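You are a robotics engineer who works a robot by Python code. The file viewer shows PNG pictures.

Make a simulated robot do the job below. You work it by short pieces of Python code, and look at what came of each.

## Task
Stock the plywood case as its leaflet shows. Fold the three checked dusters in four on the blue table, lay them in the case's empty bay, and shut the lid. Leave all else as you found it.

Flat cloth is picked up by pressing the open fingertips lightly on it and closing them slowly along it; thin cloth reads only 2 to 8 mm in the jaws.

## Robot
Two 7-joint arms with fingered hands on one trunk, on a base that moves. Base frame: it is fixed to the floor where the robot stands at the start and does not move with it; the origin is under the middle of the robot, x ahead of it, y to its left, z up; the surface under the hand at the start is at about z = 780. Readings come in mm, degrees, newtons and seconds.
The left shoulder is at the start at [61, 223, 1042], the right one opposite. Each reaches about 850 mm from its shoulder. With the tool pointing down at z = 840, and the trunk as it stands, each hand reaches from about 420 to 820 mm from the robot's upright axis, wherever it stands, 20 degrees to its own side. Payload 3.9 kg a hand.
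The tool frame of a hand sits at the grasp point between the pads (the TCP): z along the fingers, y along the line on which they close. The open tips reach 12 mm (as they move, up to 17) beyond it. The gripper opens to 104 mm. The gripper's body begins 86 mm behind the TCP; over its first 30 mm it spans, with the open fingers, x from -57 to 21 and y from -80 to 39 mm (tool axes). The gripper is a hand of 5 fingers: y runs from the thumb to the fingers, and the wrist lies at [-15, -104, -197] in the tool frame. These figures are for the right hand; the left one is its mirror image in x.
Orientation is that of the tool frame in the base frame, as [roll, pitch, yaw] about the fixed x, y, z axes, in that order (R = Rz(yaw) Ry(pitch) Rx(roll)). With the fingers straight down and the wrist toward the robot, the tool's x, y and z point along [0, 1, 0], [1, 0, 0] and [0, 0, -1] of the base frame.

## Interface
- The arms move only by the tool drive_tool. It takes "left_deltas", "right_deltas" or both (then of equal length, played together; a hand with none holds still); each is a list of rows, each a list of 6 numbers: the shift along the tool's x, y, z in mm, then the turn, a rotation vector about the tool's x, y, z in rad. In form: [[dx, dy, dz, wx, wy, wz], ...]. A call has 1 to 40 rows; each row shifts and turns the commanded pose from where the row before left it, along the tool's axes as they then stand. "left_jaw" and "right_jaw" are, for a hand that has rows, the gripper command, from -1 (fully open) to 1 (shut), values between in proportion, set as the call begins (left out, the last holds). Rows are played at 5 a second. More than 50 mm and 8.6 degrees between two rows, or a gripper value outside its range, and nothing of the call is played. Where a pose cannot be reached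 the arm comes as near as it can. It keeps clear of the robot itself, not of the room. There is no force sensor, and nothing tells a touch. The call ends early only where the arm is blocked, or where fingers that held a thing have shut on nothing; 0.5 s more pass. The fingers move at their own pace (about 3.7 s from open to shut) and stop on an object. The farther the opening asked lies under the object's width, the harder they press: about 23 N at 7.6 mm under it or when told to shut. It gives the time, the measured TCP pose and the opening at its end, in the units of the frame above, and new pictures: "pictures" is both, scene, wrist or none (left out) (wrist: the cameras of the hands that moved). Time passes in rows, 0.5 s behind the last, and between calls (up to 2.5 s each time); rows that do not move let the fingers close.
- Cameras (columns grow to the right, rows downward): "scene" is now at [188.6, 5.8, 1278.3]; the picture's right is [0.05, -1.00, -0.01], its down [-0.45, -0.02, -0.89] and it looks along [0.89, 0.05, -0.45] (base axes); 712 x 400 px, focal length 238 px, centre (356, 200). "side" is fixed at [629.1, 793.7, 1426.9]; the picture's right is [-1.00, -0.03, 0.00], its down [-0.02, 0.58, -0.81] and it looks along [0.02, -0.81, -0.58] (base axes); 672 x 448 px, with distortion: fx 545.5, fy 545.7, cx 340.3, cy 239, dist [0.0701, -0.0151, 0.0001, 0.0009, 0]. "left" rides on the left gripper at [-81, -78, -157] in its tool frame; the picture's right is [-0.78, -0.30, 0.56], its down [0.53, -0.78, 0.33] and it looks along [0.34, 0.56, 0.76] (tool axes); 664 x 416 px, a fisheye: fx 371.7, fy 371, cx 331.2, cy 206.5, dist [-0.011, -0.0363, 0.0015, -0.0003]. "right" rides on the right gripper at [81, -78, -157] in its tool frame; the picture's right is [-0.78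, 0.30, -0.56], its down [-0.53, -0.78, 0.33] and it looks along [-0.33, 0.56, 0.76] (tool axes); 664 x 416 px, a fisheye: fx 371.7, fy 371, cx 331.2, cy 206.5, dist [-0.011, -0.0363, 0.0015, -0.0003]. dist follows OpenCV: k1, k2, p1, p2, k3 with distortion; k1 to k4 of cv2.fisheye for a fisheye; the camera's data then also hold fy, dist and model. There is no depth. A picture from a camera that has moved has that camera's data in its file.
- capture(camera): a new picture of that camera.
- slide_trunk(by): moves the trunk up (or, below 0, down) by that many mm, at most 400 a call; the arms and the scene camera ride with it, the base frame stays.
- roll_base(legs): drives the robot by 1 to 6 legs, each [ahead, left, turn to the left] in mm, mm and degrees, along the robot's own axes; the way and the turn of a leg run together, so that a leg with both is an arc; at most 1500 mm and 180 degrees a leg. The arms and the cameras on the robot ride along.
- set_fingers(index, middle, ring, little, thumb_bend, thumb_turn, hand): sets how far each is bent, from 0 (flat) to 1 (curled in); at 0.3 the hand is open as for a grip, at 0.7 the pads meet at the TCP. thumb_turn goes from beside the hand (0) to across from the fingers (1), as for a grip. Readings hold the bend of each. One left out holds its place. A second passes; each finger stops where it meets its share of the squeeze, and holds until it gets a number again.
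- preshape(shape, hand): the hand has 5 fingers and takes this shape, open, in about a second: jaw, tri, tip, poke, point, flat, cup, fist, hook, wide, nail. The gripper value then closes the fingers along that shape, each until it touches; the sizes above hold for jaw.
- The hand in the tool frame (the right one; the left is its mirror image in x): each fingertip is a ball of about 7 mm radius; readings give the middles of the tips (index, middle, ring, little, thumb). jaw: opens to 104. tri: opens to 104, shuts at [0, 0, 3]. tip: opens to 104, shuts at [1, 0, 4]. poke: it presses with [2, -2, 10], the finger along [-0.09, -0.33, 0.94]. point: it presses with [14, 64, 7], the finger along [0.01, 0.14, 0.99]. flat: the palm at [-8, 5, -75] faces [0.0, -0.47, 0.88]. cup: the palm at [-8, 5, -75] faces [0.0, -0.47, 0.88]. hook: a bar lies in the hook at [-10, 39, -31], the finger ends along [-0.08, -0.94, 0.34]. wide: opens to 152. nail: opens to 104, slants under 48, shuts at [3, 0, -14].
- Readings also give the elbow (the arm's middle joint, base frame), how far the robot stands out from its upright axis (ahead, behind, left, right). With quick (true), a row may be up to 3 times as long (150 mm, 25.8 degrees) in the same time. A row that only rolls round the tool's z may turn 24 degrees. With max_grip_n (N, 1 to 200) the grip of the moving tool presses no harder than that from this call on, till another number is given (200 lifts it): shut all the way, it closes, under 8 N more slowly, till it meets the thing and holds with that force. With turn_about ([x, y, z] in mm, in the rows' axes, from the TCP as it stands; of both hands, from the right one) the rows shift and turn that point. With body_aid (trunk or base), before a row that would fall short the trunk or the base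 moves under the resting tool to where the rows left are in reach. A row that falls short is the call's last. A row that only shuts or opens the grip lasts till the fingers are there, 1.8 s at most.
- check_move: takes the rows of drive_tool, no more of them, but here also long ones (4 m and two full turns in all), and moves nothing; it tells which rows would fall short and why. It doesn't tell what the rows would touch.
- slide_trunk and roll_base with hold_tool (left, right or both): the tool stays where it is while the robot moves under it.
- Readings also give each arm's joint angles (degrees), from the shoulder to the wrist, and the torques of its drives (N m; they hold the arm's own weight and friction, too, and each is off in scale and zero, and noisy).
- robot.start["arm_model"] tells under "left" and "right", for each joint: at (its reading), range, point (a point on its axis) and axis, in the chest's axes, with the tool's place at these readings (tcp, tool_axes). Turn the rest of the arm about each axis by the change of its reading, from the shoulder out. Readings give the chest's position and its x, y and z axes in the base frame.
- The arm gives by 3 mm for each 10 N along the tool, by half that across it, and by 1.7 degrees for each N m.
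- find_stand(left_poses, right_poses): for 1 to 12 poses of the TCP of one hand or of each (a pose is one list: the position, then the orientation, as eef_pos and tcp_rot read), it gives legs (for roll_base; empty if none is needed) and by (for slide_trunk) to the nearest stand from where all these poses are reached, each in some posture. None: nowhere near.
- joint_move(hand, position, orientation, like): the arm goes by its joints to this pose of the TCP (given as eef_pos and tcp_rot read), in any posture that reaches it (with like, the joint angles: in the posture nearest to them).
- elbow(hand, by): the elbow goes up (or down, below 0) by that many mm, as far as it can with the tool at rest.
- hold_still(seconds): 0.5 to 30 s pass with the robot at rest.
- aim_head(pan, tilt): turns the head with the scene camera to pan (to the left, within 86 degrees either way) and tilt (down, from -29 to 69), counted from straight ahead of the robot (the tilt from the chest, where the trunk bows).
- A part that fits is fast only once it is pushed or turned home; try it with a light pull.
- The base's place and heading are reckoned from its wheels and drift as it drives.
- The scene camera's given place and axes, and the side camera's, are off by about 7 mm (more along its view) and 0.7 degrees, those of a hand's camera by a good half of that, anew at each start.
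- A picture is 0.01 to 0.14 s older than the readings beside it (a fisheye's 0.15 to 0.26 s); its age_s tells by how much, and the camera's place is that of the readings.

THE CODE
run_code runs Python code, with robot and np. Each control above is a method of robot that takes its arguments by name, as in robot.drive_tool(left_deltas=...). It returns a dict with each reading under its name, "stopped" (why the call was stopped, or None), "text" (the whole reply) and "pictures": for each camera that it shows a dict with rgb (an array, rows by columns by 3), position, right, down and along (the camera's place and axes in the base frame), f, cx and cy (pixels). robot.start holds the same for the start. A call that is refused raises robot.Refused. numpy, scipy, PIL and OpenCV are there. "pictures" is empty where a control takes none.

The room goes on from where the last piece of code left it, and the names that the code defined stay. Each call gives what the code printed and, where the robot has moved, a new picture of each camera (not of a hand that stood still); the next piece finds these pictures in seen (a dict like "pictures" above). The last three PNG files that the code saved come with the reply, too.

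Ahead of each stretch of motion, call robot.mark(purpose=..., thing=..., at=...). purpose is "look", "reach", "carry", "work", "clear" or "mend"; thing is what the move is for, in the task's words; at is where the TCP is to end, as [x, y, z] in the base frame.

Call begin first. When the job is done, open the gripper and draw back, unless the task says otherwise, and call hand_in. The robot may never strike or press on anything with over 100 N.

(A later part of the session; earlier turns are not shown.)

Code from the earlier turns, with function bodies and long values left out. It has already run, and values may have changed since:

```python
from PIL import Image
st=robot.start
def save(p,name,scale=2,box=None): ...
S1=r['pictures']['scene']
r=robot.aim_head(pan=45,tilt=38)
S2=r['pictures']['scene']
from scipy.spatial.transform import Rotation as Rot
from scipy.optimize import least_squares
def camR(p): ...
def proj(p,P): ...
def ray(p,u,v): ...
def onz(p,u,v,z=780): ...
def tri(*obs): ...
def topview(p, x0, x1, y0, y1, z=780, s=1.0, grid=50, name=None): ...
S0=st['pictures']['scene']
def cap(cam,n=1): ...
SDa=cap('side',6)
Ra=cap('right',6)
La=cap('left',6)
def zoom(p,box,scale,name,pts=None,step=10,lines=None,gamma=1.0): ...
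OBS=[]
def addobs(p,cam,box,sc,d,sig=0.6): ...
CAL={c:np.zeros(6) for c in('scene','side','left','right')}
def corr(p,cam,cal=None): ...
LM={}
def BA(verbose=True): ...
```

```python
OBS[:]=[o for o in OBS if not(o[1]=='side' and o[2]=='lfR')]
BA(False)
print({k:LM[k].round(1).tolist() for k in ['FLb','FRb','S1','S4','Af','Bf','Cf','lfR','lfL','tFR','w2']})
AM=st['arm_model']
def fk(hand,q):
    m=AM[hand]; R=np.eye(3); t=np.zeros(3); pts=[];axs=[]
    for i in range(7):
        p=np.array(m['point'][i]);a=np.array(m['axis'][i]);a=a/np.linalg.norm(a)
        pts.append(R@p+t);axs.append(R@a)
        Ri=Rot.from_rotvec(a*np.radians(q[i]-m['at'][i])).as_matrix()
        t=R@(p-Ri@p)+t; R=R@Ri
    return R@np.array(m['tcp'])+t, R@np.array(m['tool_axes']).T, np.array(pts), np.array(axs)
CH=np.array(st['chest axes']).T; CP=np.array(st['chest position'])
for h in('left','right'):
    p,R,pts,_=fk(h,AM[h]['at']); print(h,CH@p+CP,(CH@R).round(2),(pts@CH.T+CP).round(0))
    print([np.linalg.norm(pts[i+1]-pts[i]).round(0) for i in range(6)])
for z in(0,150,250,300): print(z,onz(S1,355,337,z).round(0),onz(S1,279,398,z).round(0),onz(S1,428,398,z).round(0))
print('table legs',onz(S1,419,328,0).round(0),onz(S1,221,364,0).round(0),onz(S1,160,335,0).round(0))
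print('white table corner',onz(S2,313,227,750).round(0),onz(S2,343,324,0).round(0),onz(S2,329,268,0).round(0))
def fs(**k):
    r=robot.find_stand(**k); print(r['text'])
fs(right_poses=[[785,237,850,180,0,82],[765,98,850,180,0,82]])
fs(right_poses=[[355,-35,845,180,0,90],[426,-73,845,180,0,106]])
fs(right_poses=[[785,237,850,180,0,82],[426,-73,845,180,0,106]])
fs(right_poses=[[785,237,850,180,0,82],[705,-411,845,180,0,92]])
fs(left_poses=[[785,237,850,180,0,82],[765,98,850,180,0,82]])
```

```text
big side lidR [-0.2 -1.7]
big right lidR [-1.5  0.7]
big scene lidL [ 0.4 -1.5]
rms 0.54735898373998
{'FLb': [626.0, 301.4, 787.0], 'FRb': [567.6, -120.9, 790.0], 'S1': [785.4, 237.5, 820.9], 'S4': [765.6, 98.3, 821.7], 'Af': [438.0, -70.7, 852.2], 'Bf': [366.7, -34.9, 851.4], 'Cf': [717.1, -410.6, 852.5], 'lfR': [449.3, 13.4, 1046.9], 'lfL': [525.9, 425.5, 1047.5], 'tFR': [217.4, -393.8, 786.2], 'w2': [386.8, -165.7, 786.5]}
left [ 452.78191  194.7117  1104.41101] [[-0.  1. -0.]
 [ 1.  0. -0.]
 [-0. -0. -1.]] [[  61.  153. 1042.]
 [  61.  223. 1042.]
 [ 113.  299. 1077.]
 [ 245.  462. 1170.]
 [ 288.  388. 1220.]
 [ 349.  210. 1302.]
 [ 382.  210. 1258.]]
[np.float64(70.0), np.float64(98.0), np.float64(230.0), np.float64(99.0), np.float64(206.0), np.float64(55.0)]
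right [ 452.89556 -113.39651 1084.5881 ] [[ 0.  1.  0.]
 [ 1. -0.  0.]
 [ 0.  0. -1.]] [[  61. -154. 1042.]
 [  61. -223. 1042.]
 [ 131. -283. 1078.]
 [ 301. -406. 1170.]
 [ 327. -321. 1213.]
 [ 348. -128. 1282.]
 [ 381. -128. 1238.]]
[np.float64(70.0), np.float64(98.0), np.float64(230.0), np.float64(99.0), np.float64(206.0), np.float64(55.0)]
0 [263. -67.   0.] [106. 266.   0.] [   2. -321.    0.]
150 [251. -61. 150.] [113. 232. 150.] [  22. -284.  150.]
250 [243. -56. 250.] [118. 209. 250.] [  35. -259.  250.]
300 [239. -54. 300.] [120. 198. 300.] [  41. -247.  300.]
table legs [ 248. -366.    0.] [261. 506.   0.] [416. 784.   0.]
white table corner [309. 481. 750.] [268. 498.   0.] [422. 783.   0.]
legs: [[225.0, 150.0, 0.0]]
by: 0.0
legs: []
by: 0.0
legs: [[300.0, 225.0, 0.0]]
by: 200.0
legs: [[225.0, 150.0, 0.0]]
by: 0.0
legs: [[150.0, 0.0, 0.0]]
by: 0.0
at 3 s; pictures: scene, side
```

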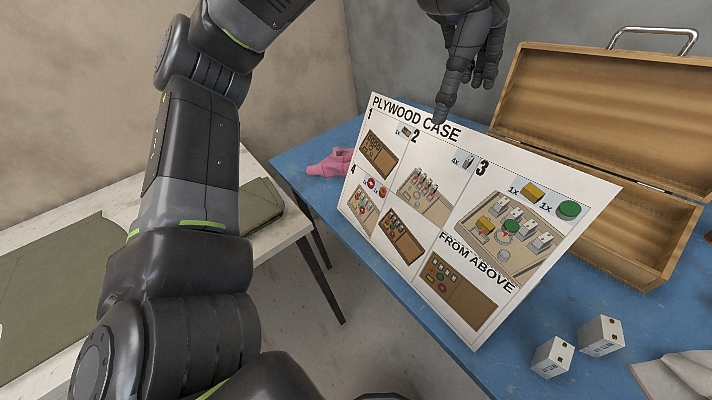

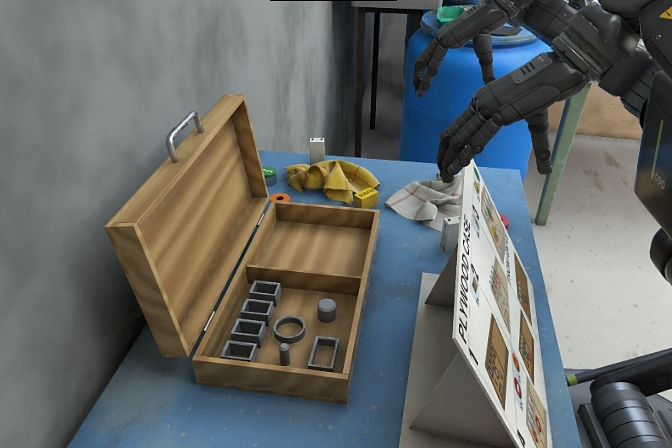

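```python
def Rt(yaw_dir,tiltx=0,tilty=0):
    # tool pointing down with tool y toward heading yaw_dir (deg); then tilts about tool x, y
    return Rot.from_euler('xyz',[180,0,90+yaw_dir],degrees=True).as_matrix()@Rot.from_euler('xy',[tiltx,tilty],degrees=True).as_matrix()
print(Rt(0).round(2))
def ik(hand,P,R,CP,CH,q0,iters=60,prefer=None):
    Pc=CH.T@(np.array(P,float)-CP);Rc=CH.T@R; q=np.array(q0,float); lim=np.array(AM[hand]['range'])
    for it in range(iters):
        p,Rr,pts,ax=fk(hand,q)
        e=np.concatenate([(Pc-p)/200,Rot.from_matrix(Rc@Rr.T).as_rotvec()])
        if np.linalg.norm(e)<2e-3: return q,True
        J=np.vstack([np.cross(ax,p-pts).T/200,ax.T])
        dq=J.T@np.linalg.solve(J@J.T+2e-3*np.eye(6),e)
        sat=((q<=lim[:,0]+2.01)&(dq<0))|((q>=lim[:,1]-2.01)&(dq>0))
        if sat.any():
            J[:,sat]=0; dq=J.T@np.linalg.solve(J@J.T+2e-3*np.eye(6),e)
        dq*=min(1,0.35/max(np.abs(dq).max(),1e-9))
        q=np.clip(q+np.degrees(dq),lim[:,0]+2,lim[:,1]-2)
    return q,False
def segd(a,b,c,d,n=25):
    A=a+(b-a)*np.linspace(0,1,n)[:,None]; u=d-c; t=np.clip((A-c)@u/(u@u),0,1); return np.linalg.norm(A-(c+t[:,None]*u),axis=1).min()
def armpts(hand,q,CP,CH):
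    p,Rr,pts,_=fk(hand,q); return pts@CH.T+CP
def leafclear(pts):
    return min(segd(pts[i],pts[j],LM['lfR'],LM['lfL']) for i,j in((1,3),(3,5),(5,6)))
def stand(x,y,h,dz):
    Z=Rot.from_euler('z',h,degrees=True).as_matrix(); return Z@(CP+[4,-2,dz])+[x,y,0], Z@CH
T={'S1':([785,237,850],-8),'S4':([766,98,850],-8),'A':([427,-74,840],16),'B':([356,-35,840],1),'C':([706,-411,840],2),'fuse':([605,-235,810],-35),'tin':([820,-320,805],-25),'spool':([773,-203,805],-15),'ring':([330,-155,800],-40),'pin':([717,236,825],0),'fh':([660,226,820],-8)}
q0=AM['right']['at']
for S in[(100,180,0,200),(100,180,0,100),(100,150,10,200),(100,150,10,120),(80,100,15,150),(120,180,5,180)]:
    cp,ch=stand(*S); print(S)
    for k,(P,yw) in T.items():
        q,ok=ik('right',P,Rt(yw),cp,ch,q0); pts=armpts('right',q,cp,ch)
        print('  ',k,ok,q.round(0),pts[3].round(0),round(leafclear(pts)))
print(onz(S2,313,227,750).round(0),onz(S2,254,262,750).round(0),onz(S2,0,392,750).round(0))
```

```text
[[ 0.  1.  0.]
 [ 1. -0. -0.]
 [ 0.  0. -1.]]
(100, 180, 0, 200)
   S1 True [  82.  -13. -100.   31. -131.   54. -109.] [ 464.   45. 1141.] 87
   S4 True [  84.   16.  -99.   66. -138.   57. -102.] [ 471. -117. 1148.] 123
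   A True [ -13.   61.  -17.  136. -162.   54. -140.] [ 119. -329. 1083.] 159
   B False [ -35.   19.    4.  142. -162.   59. -170.] [ -39. -153. 1009.] 199
   C False [  89.   64. -116.   57.  -93.   17. -170.] [ 322. -331. 1203.] 333
   fuse True [  77.   65. -105.   99. -152.   56.  -79.] [ 307. -334. 1177.] 214
   tin False [  75.   25. -100.    6.  -74.   30. -170.] [ 439. -167. 1109.] 188
   spool True [  78.   41.  -98.   56. -125.   34. -126.] [ 405. -245. 1142.] 248
   ring False [  85.   55. -145.  137. -162.   93.  -29.] [ 352. -307. 1175.] 182
   pin True [  82.   -0. -104.   60. -140.   58.  -97.] [ 474.  -25. 1132.] 78
   fh True [  82.    3. -107.   75. -144.   70.  -80.] [ 474.  -43. 1133.] 55
(100, 180, 0, 100)
   S1 True [  93.   -6.  -97.   47. -127.   65. -108.] [ 486.    9. 1097.] 56
   S4 True [  93.   20.  -96.   75. -131.   67. -105.] [ 477. -138. 1100.] 120
   A False [  88.   88. -107.  142. -141.   46. -125.] [ 194. -372. 1129.] 163
   B False [ 102.   77. -126.  142. -139.   54. -103.] [ 257. -360. 1132.] 143
   C False [ 115.   67. -135.   67.  -87.   24. -170.] [ 303. -342. 1165.] 299
   fuse True [  88.   72. -100.  109. -141.   65.  -90.] [ 279. -352. 1113.] 214
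   tin True [  86.   36.  -88.   28. -104.   41. -156.] [ 432. -224. 1073.] 213
   spool True [  87.   49.  -93.   69. -123.   47. -129.] [ 390. -277. 1086.] 254
   ring False [ 102.   91. -143.  142. -162.   70.  -66.] [ 171. -373. 1126.] 231
   pin True [  92.    4. -100.   72. -133.   68.  -99.] [ 489.  -48. 1089.] 70
   fh True [  92.    6. -103.   85. -135.   78.  -82.] [ 489.  -60. 1093.] 59
(100, 150, 10, 200)
   S1 True [  84.    1. -100.   47. -135.   61.  -98.] [ 510.    5. 1145.] 113
   S4 True [  84.   27.  -99.   76. -140.   62.  -94.] [ 508. -142. 1153.] 148
   A True [ -32.   33.    7.  141. -162.   60. -163.] [  67. -265. 1025.] 159
   B False [  82.   26. -145.  142. -162.  107.  -33.] [ 500. -145. 1132.] 103
   C False [  87.   76. -116.   66.  -90.   14. -170.] [ 346. -354. 1212.] 317
   fuse True [  78.   76. -110.  107. -156.   58.  -69.] [ 344. -354. 1198.] 214
   tin True [  76.   47.  -99.   35. -103.   29. -141.] [ 453. -248. 1142.] 249
   spool True [  78.   56. -101.   70. -134.   36. -109.] [ 429. -285. 1162.] 272
   ring False [  76.   52. -145.  142. -162.  106.  -12.] [ 429. -276. 1140.] 180
   pin True [  82.   10. -103.   69. -142.   63.  -90.] [ 513.  -42. 1135.] 102
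   fh True [  82.   11. -106.   81. -144.   75.  -74.] [ 513.  -51. 1135.] 67
(100, 150, 10, 120)
   S1 True [  92.    6.  -98.   57. -130.   69.  -99.] [ 524.  -16. 1110.] 83
   S4 True [  91.   31.  -97.   83. -134.   69.  -97.] [ 513. -158. 1113.] 146
   A False [  87.   97. -118.  142. -154.   38. -116.] [ 235. -387. 1158.] 178
   B False [  83.   13. -145.  142. -149.  113.  -21.] [ 512.  -67. 1052.] 53
   C False [ 123.   81. -142.   74.  -90.   24. -170.] [ 322. -366. 1171.] 281
   fuse True [  86.   84. -106.  116. -147.   65.  -80.] [ 311. -370. 1143.] 214
   tin True [  84.   57.  -96.   51. -111.   39. -135.] [ 434. -287. 1106.] 243
   spool True [  85.   62.  -97.   80. -129.   46. -116.] [ 413. -308. 1115.] 256
   ring False [  73.   48. -145.  142. -162.  113.   -7.] [ 438. -256. 1044.] 195
   pin True [  90.   13. -100.   78. -136.   71.  -92.] [ 525.  -59. 1100.] 98
   fh True [  90.   14. -103.   90. -137.   81.  -76.] [ 526.  -64. 1102.] 70
(80, 100, 15, 150)
   S1 True [  88.    0.  -97.   42. -130.   64. -101.] [ 505.   -0. 1121.] 88
   S4 True [  89.   28.  -98.   76. -136.   68.  -94.] [ 518. -157. 1129.] 151
   A False [ -20.   67.  -10.  142. -162.   58. -122.] [ 233. -404. 1070.] 166
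   B False [  78.   22. -140.  142. -162.  113.  -29.] [ 500. -137. 1062.] 106
   C False [ 106.   84. -128.   75.  -90.   22. -170.] [ 332. -401. 1185.] 309
   fuse True [  83.   80. -108.  115. -151.   67.  -70.] [ 351. -391. 1164.] 214
   tin True [  82.   58.  -99.   53. -116.   37. -124.] [ 445. -312. 1129.] 277
   spool True [  82.   61.  -99.   79. -134.   45. -107.] [ 432. -326. 1136.] 284
   ring False [  71.   43. -145.  142. -162.  113.    1.] [ 457. -255. 1057.] 202
   pin True [  87.    9. -101.   67. -136.   67.  -92.] [ 516.  -52. 1112.] 98
   fh True [  87.   11. -104.   79. -138.   78.  -75.] [ 517.  -59. 1114.] 68
(120, 180, 5, 180)
   S1 True [  86.    2. -100.   56. -135.   64.  -97.] [ 520.   -5. 1137.] 108
   S4 True [  85.   27.  -99.   80. -140.   64.  -96.] [ 505. -144. 1142.] 144
   A False [ -37.   58.    4.  142. -162.   51. -141.] [ 118. -326. 1090.] 161
   B False [ -47.    7.   10.  142. -162.   44. -170.] [ -53. -102. 1029.] 216
   C False [  92.   75. -116.   67.  -94.   18. -170.] [ 329. -341. 1198.] 300
   fuse True [  80.   76. -108.  108. -154.   57.  -76.] [ 319. -344. 1182.] 214
   tin True [  78.   45.  -96.   35. -102.   31. -147.] [ 448. -237. 1128.] 231
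   spool True [  80.   55.  -99.   71. -132.   37. -116.] [ 416. -278. 1147.] 260
   ring False [  80.   56. -145.  142. -162.  103.  -21.] [ 401. -288. 1140.] 170
   pin True [  84.   10. -103.   75. -142.   66.  -90.] [ 518.  -48. 1126.] 103
   fh True [  84.   11. -107.   87. -144.   77.  -74.] [ 518.  -55. 1126.] 68
[309. 481. 750.] [142. 512. 750.] [-344.  650.  750.]
at 3 s; pictures: none, as the robot has not moved
```

```python
STATE={k:v for k,v in r.items() if k!='pictures'}
def upd(r,show=False):
    global STATE
    STATE={k:v for k,v in r.items() if k!='pictures'}
    if r.get('stopped'): print('STOPPED:',r['stopped'])
    if show: print(r['text'])
    return r
robot.mark(purpose="reach", thing="batteries for the case", at=[454.7,-112.9,1250])
r=upd(robot.slide_trunk(by=170),True)
S3=cap('scene',4);L1=cap('left',4);R1=cap('right',4)
save(S3,'a.png',2.4);save(L1,'b.png',2.2)
```

```text
clock: 5.7
left_eef_pos: [455.1, 195.2, 1272.4]
left_tcp_rot: [-180.0, 0.2, 90.0]
left_grip_width: 103.6
left_shape: jaw
left_bend: [0.3, 0.3, 0.3, 0.3, 0.3, 0.97]
left_fingertips: [[-6.1, 57.6, 2.0], [10.9, 59.1, 4.9], [28.2, 59.8, -0.6], [42.5, 56.7, -19.1], [-0.1, -58.5, 1.1]]
left_joint angles: [100.8, 41.8, -54.4, 104.8, 74.1, -110.4, 54.0]
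left_joint torques: [14.94, -1.63, 5.4, -1.34, -0.63, 0.48, 0.08]
left_elbow: [263.0, 429.0, 1280.0]
right_eef_pos: [455.3, -112.6, 1252.2]
right_tcp_rot: [-179.9, 0.0, 90.0]
right_grip_width: 103.6
right_shape: jaw
right_bend: [0.3, 0.3, 0.3, 0.3, 0.3, 0.97]
right_fingertips: [[6.5, 57.9, 2.7], [-11.4, 59.0, 3.9], [-27.9, 58.8, 0.8], [-43.1, 56.6, -18.7], [0.2, -59.2, 1.5]]
right_joint angles: [110.5, 34.6, -71.6, 104.9, -101.6, 101.5, -113.2]
right_joint torques: [13.55, -1.32, 6.18, -2.65, -0.67, -0.16, 0.17]
right_elbow: [275.0, -394.0, 1324.0]
trunk travel left (down, up): [-337.0, 54.0]
robot x, y, heading: [-3.8, 2.2, 0.2]
stands out: [530.0, 340.0, 510.0, 460.0]
chest position: [-24.6, 0.3, 1223.2]
chest axes: [[0.9999, 0.0, -0.0134], [0.0, 1.0, -0.0003], [0.0134, 0.0003, 0.9999]]
head pan, tilt: [44.9, 38.0]
at 6 s; pictures: scene, right, left, side, a.png, b.png
```

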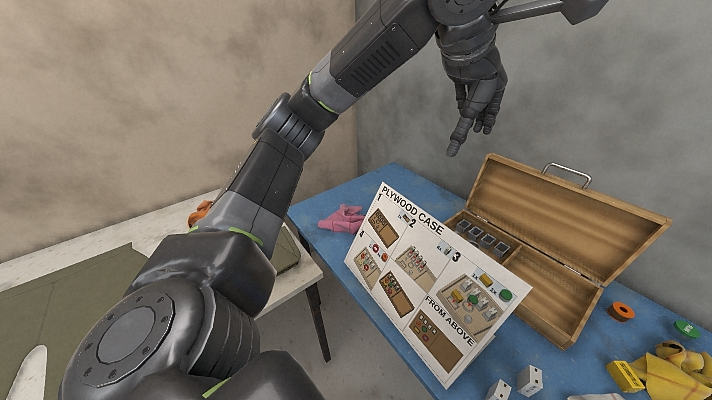

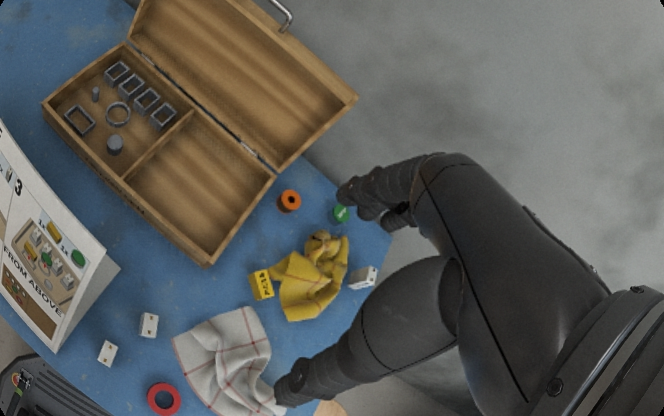

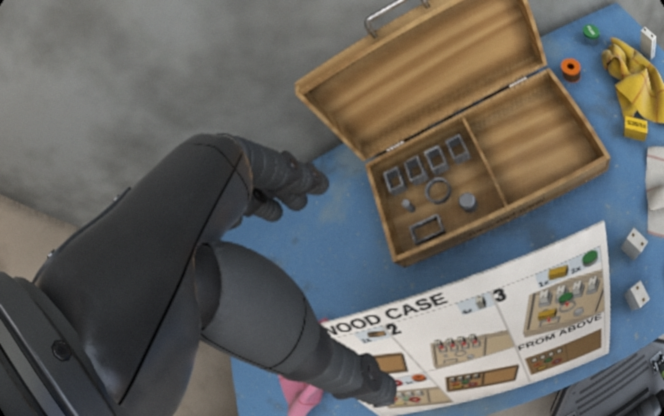

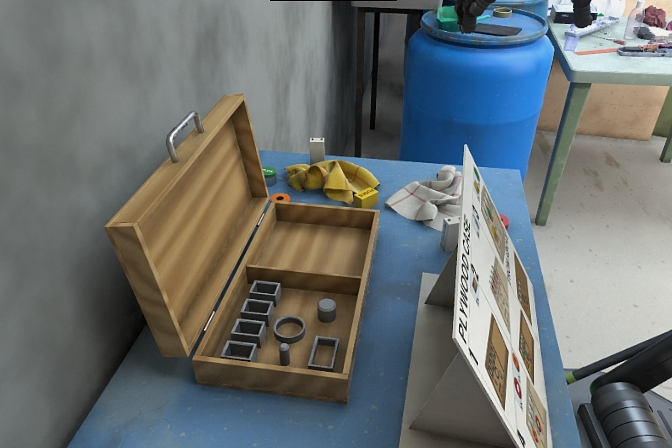

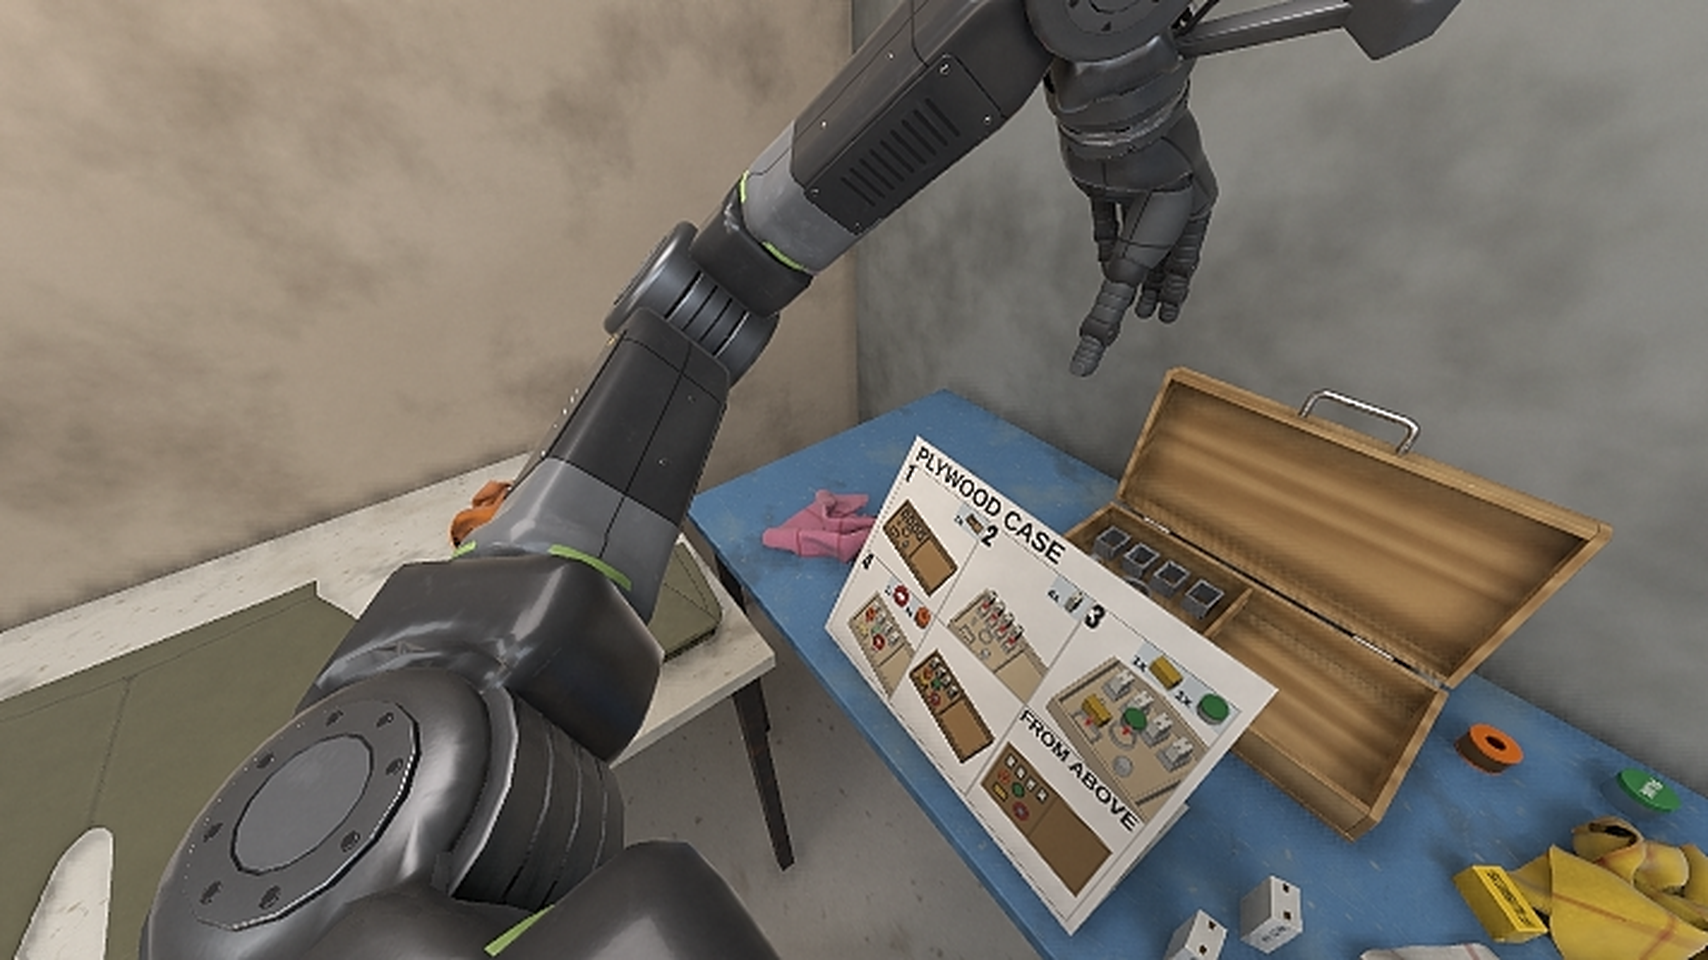

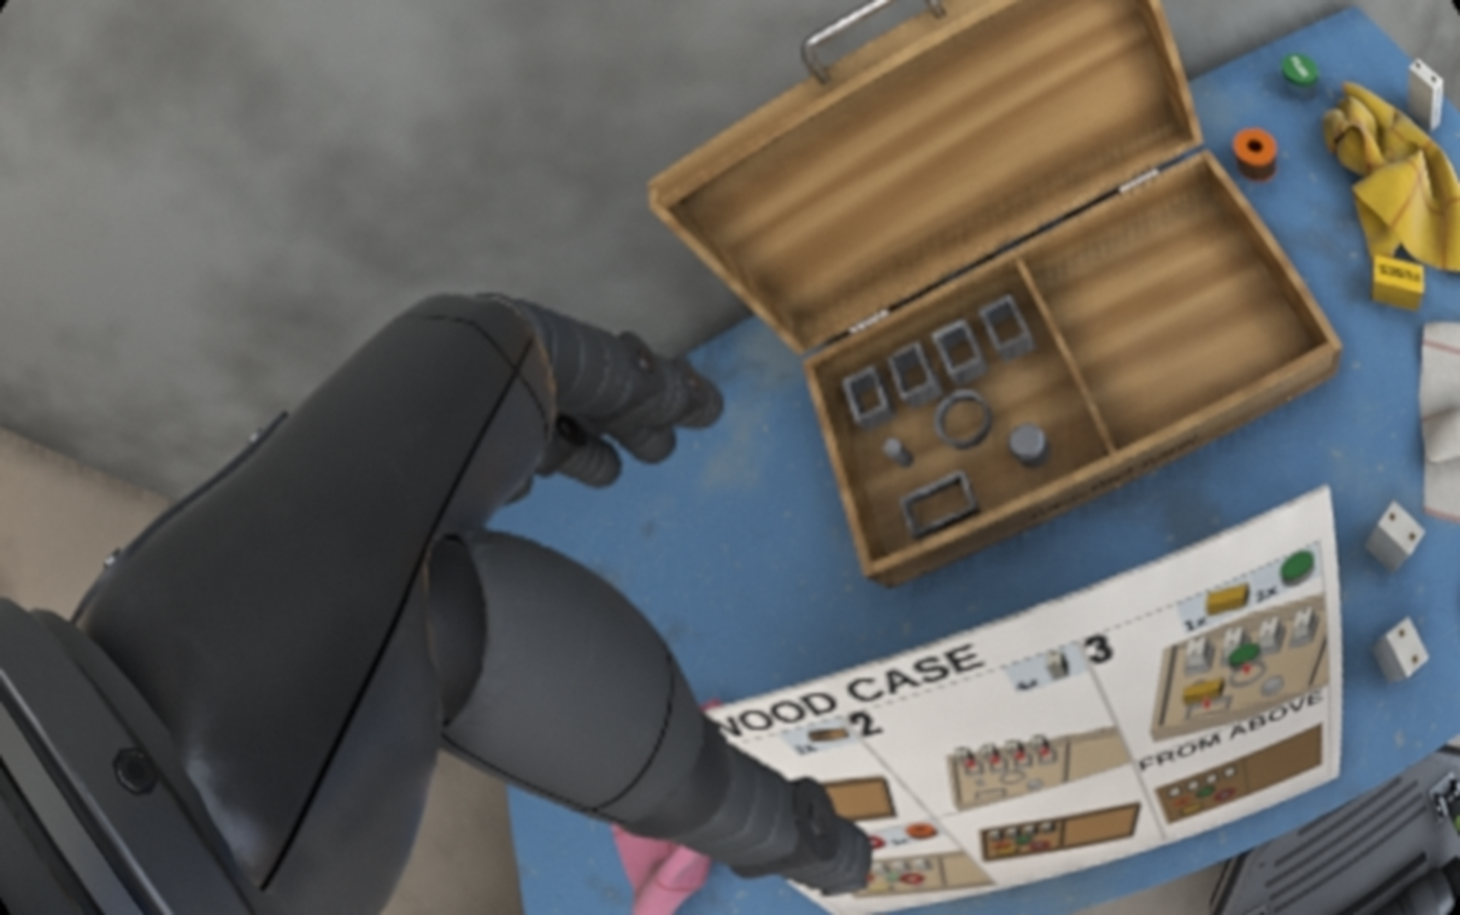

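```python
SD1=cap('side',4)
a=topview(corr(S3,'scene'),300,1050,250,900,z=786,s=1.1)
b=topview(corr(L1,'left'),300,1050,250,900,z=786,s=1.1)
im=Image.new('RGB',(a.width*2,a.height));im.paste(a,(0,0));im.paste(b,(a.width,0));im.save('a.png')
zoom(SD1,(400,0,672,110),6,'b.png',step=20)
zoom(S3,(170,170,400,260),7,'c.png',step=20)
```

```text
at 6 s; pictures: a.png, b.png, c.png
```

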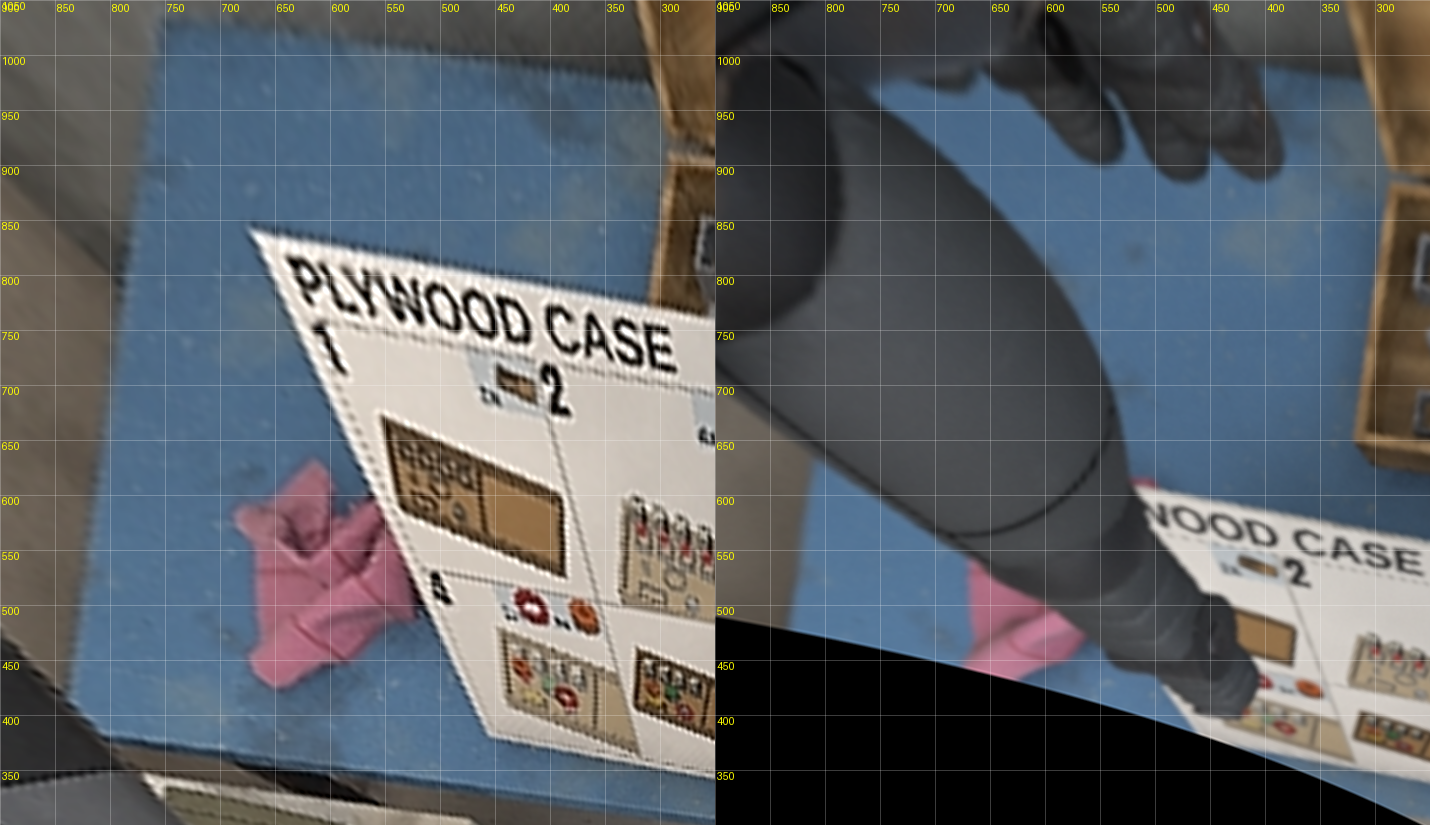

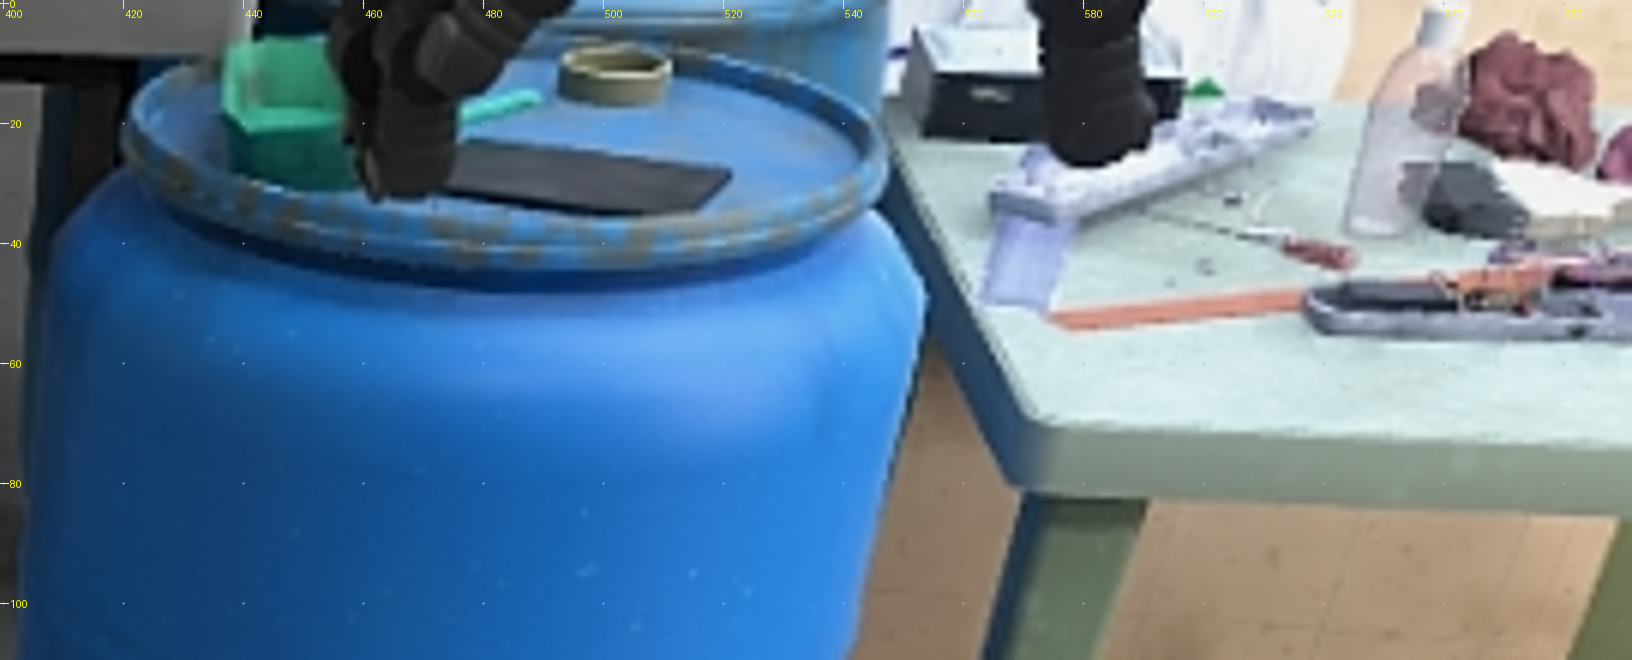

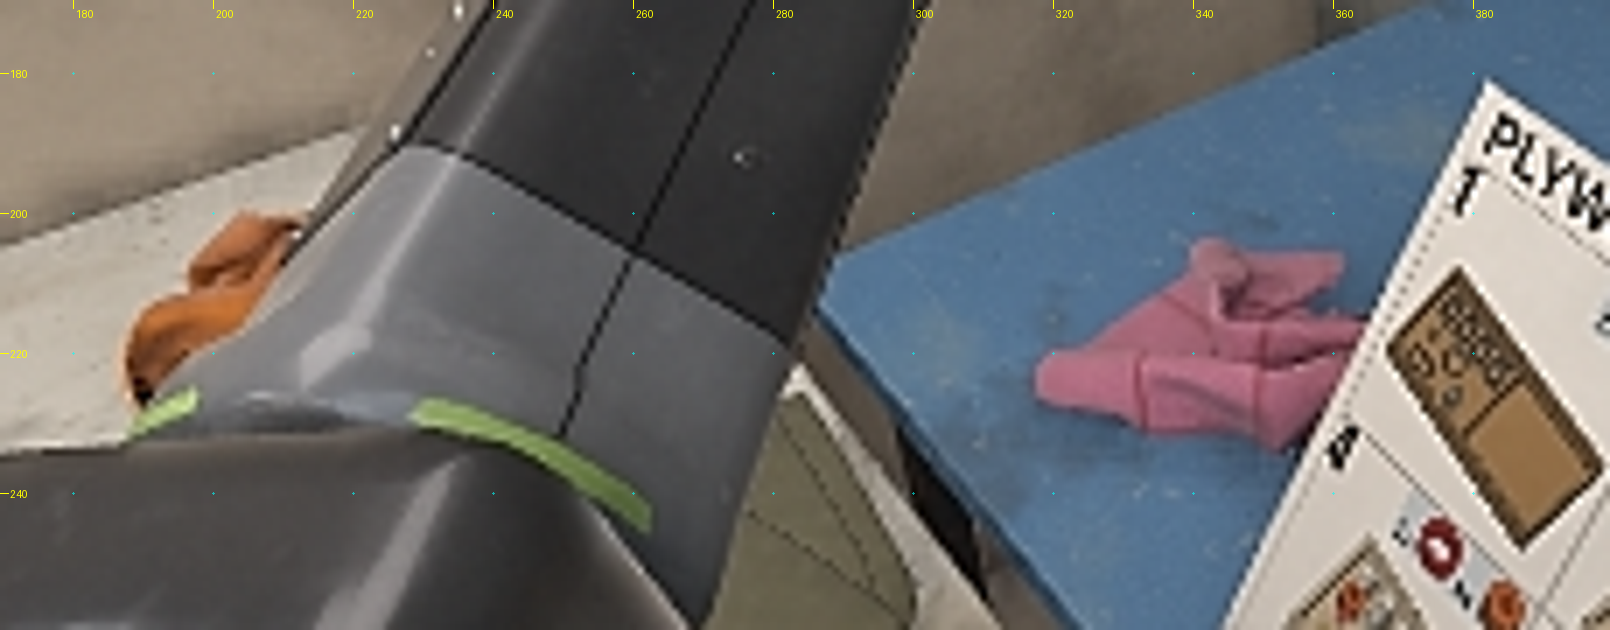

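```python
zoom(R1,(30,40,240,200),7,'a.png')
zoom(R1,(80,170,400,416),4.5,'b.png',step=20)
zoom(L1,(350,0,664,320),4.2,'c.png',step=20)
```

```text
at 6 s; pictures: a.png, b.png, c.png
```

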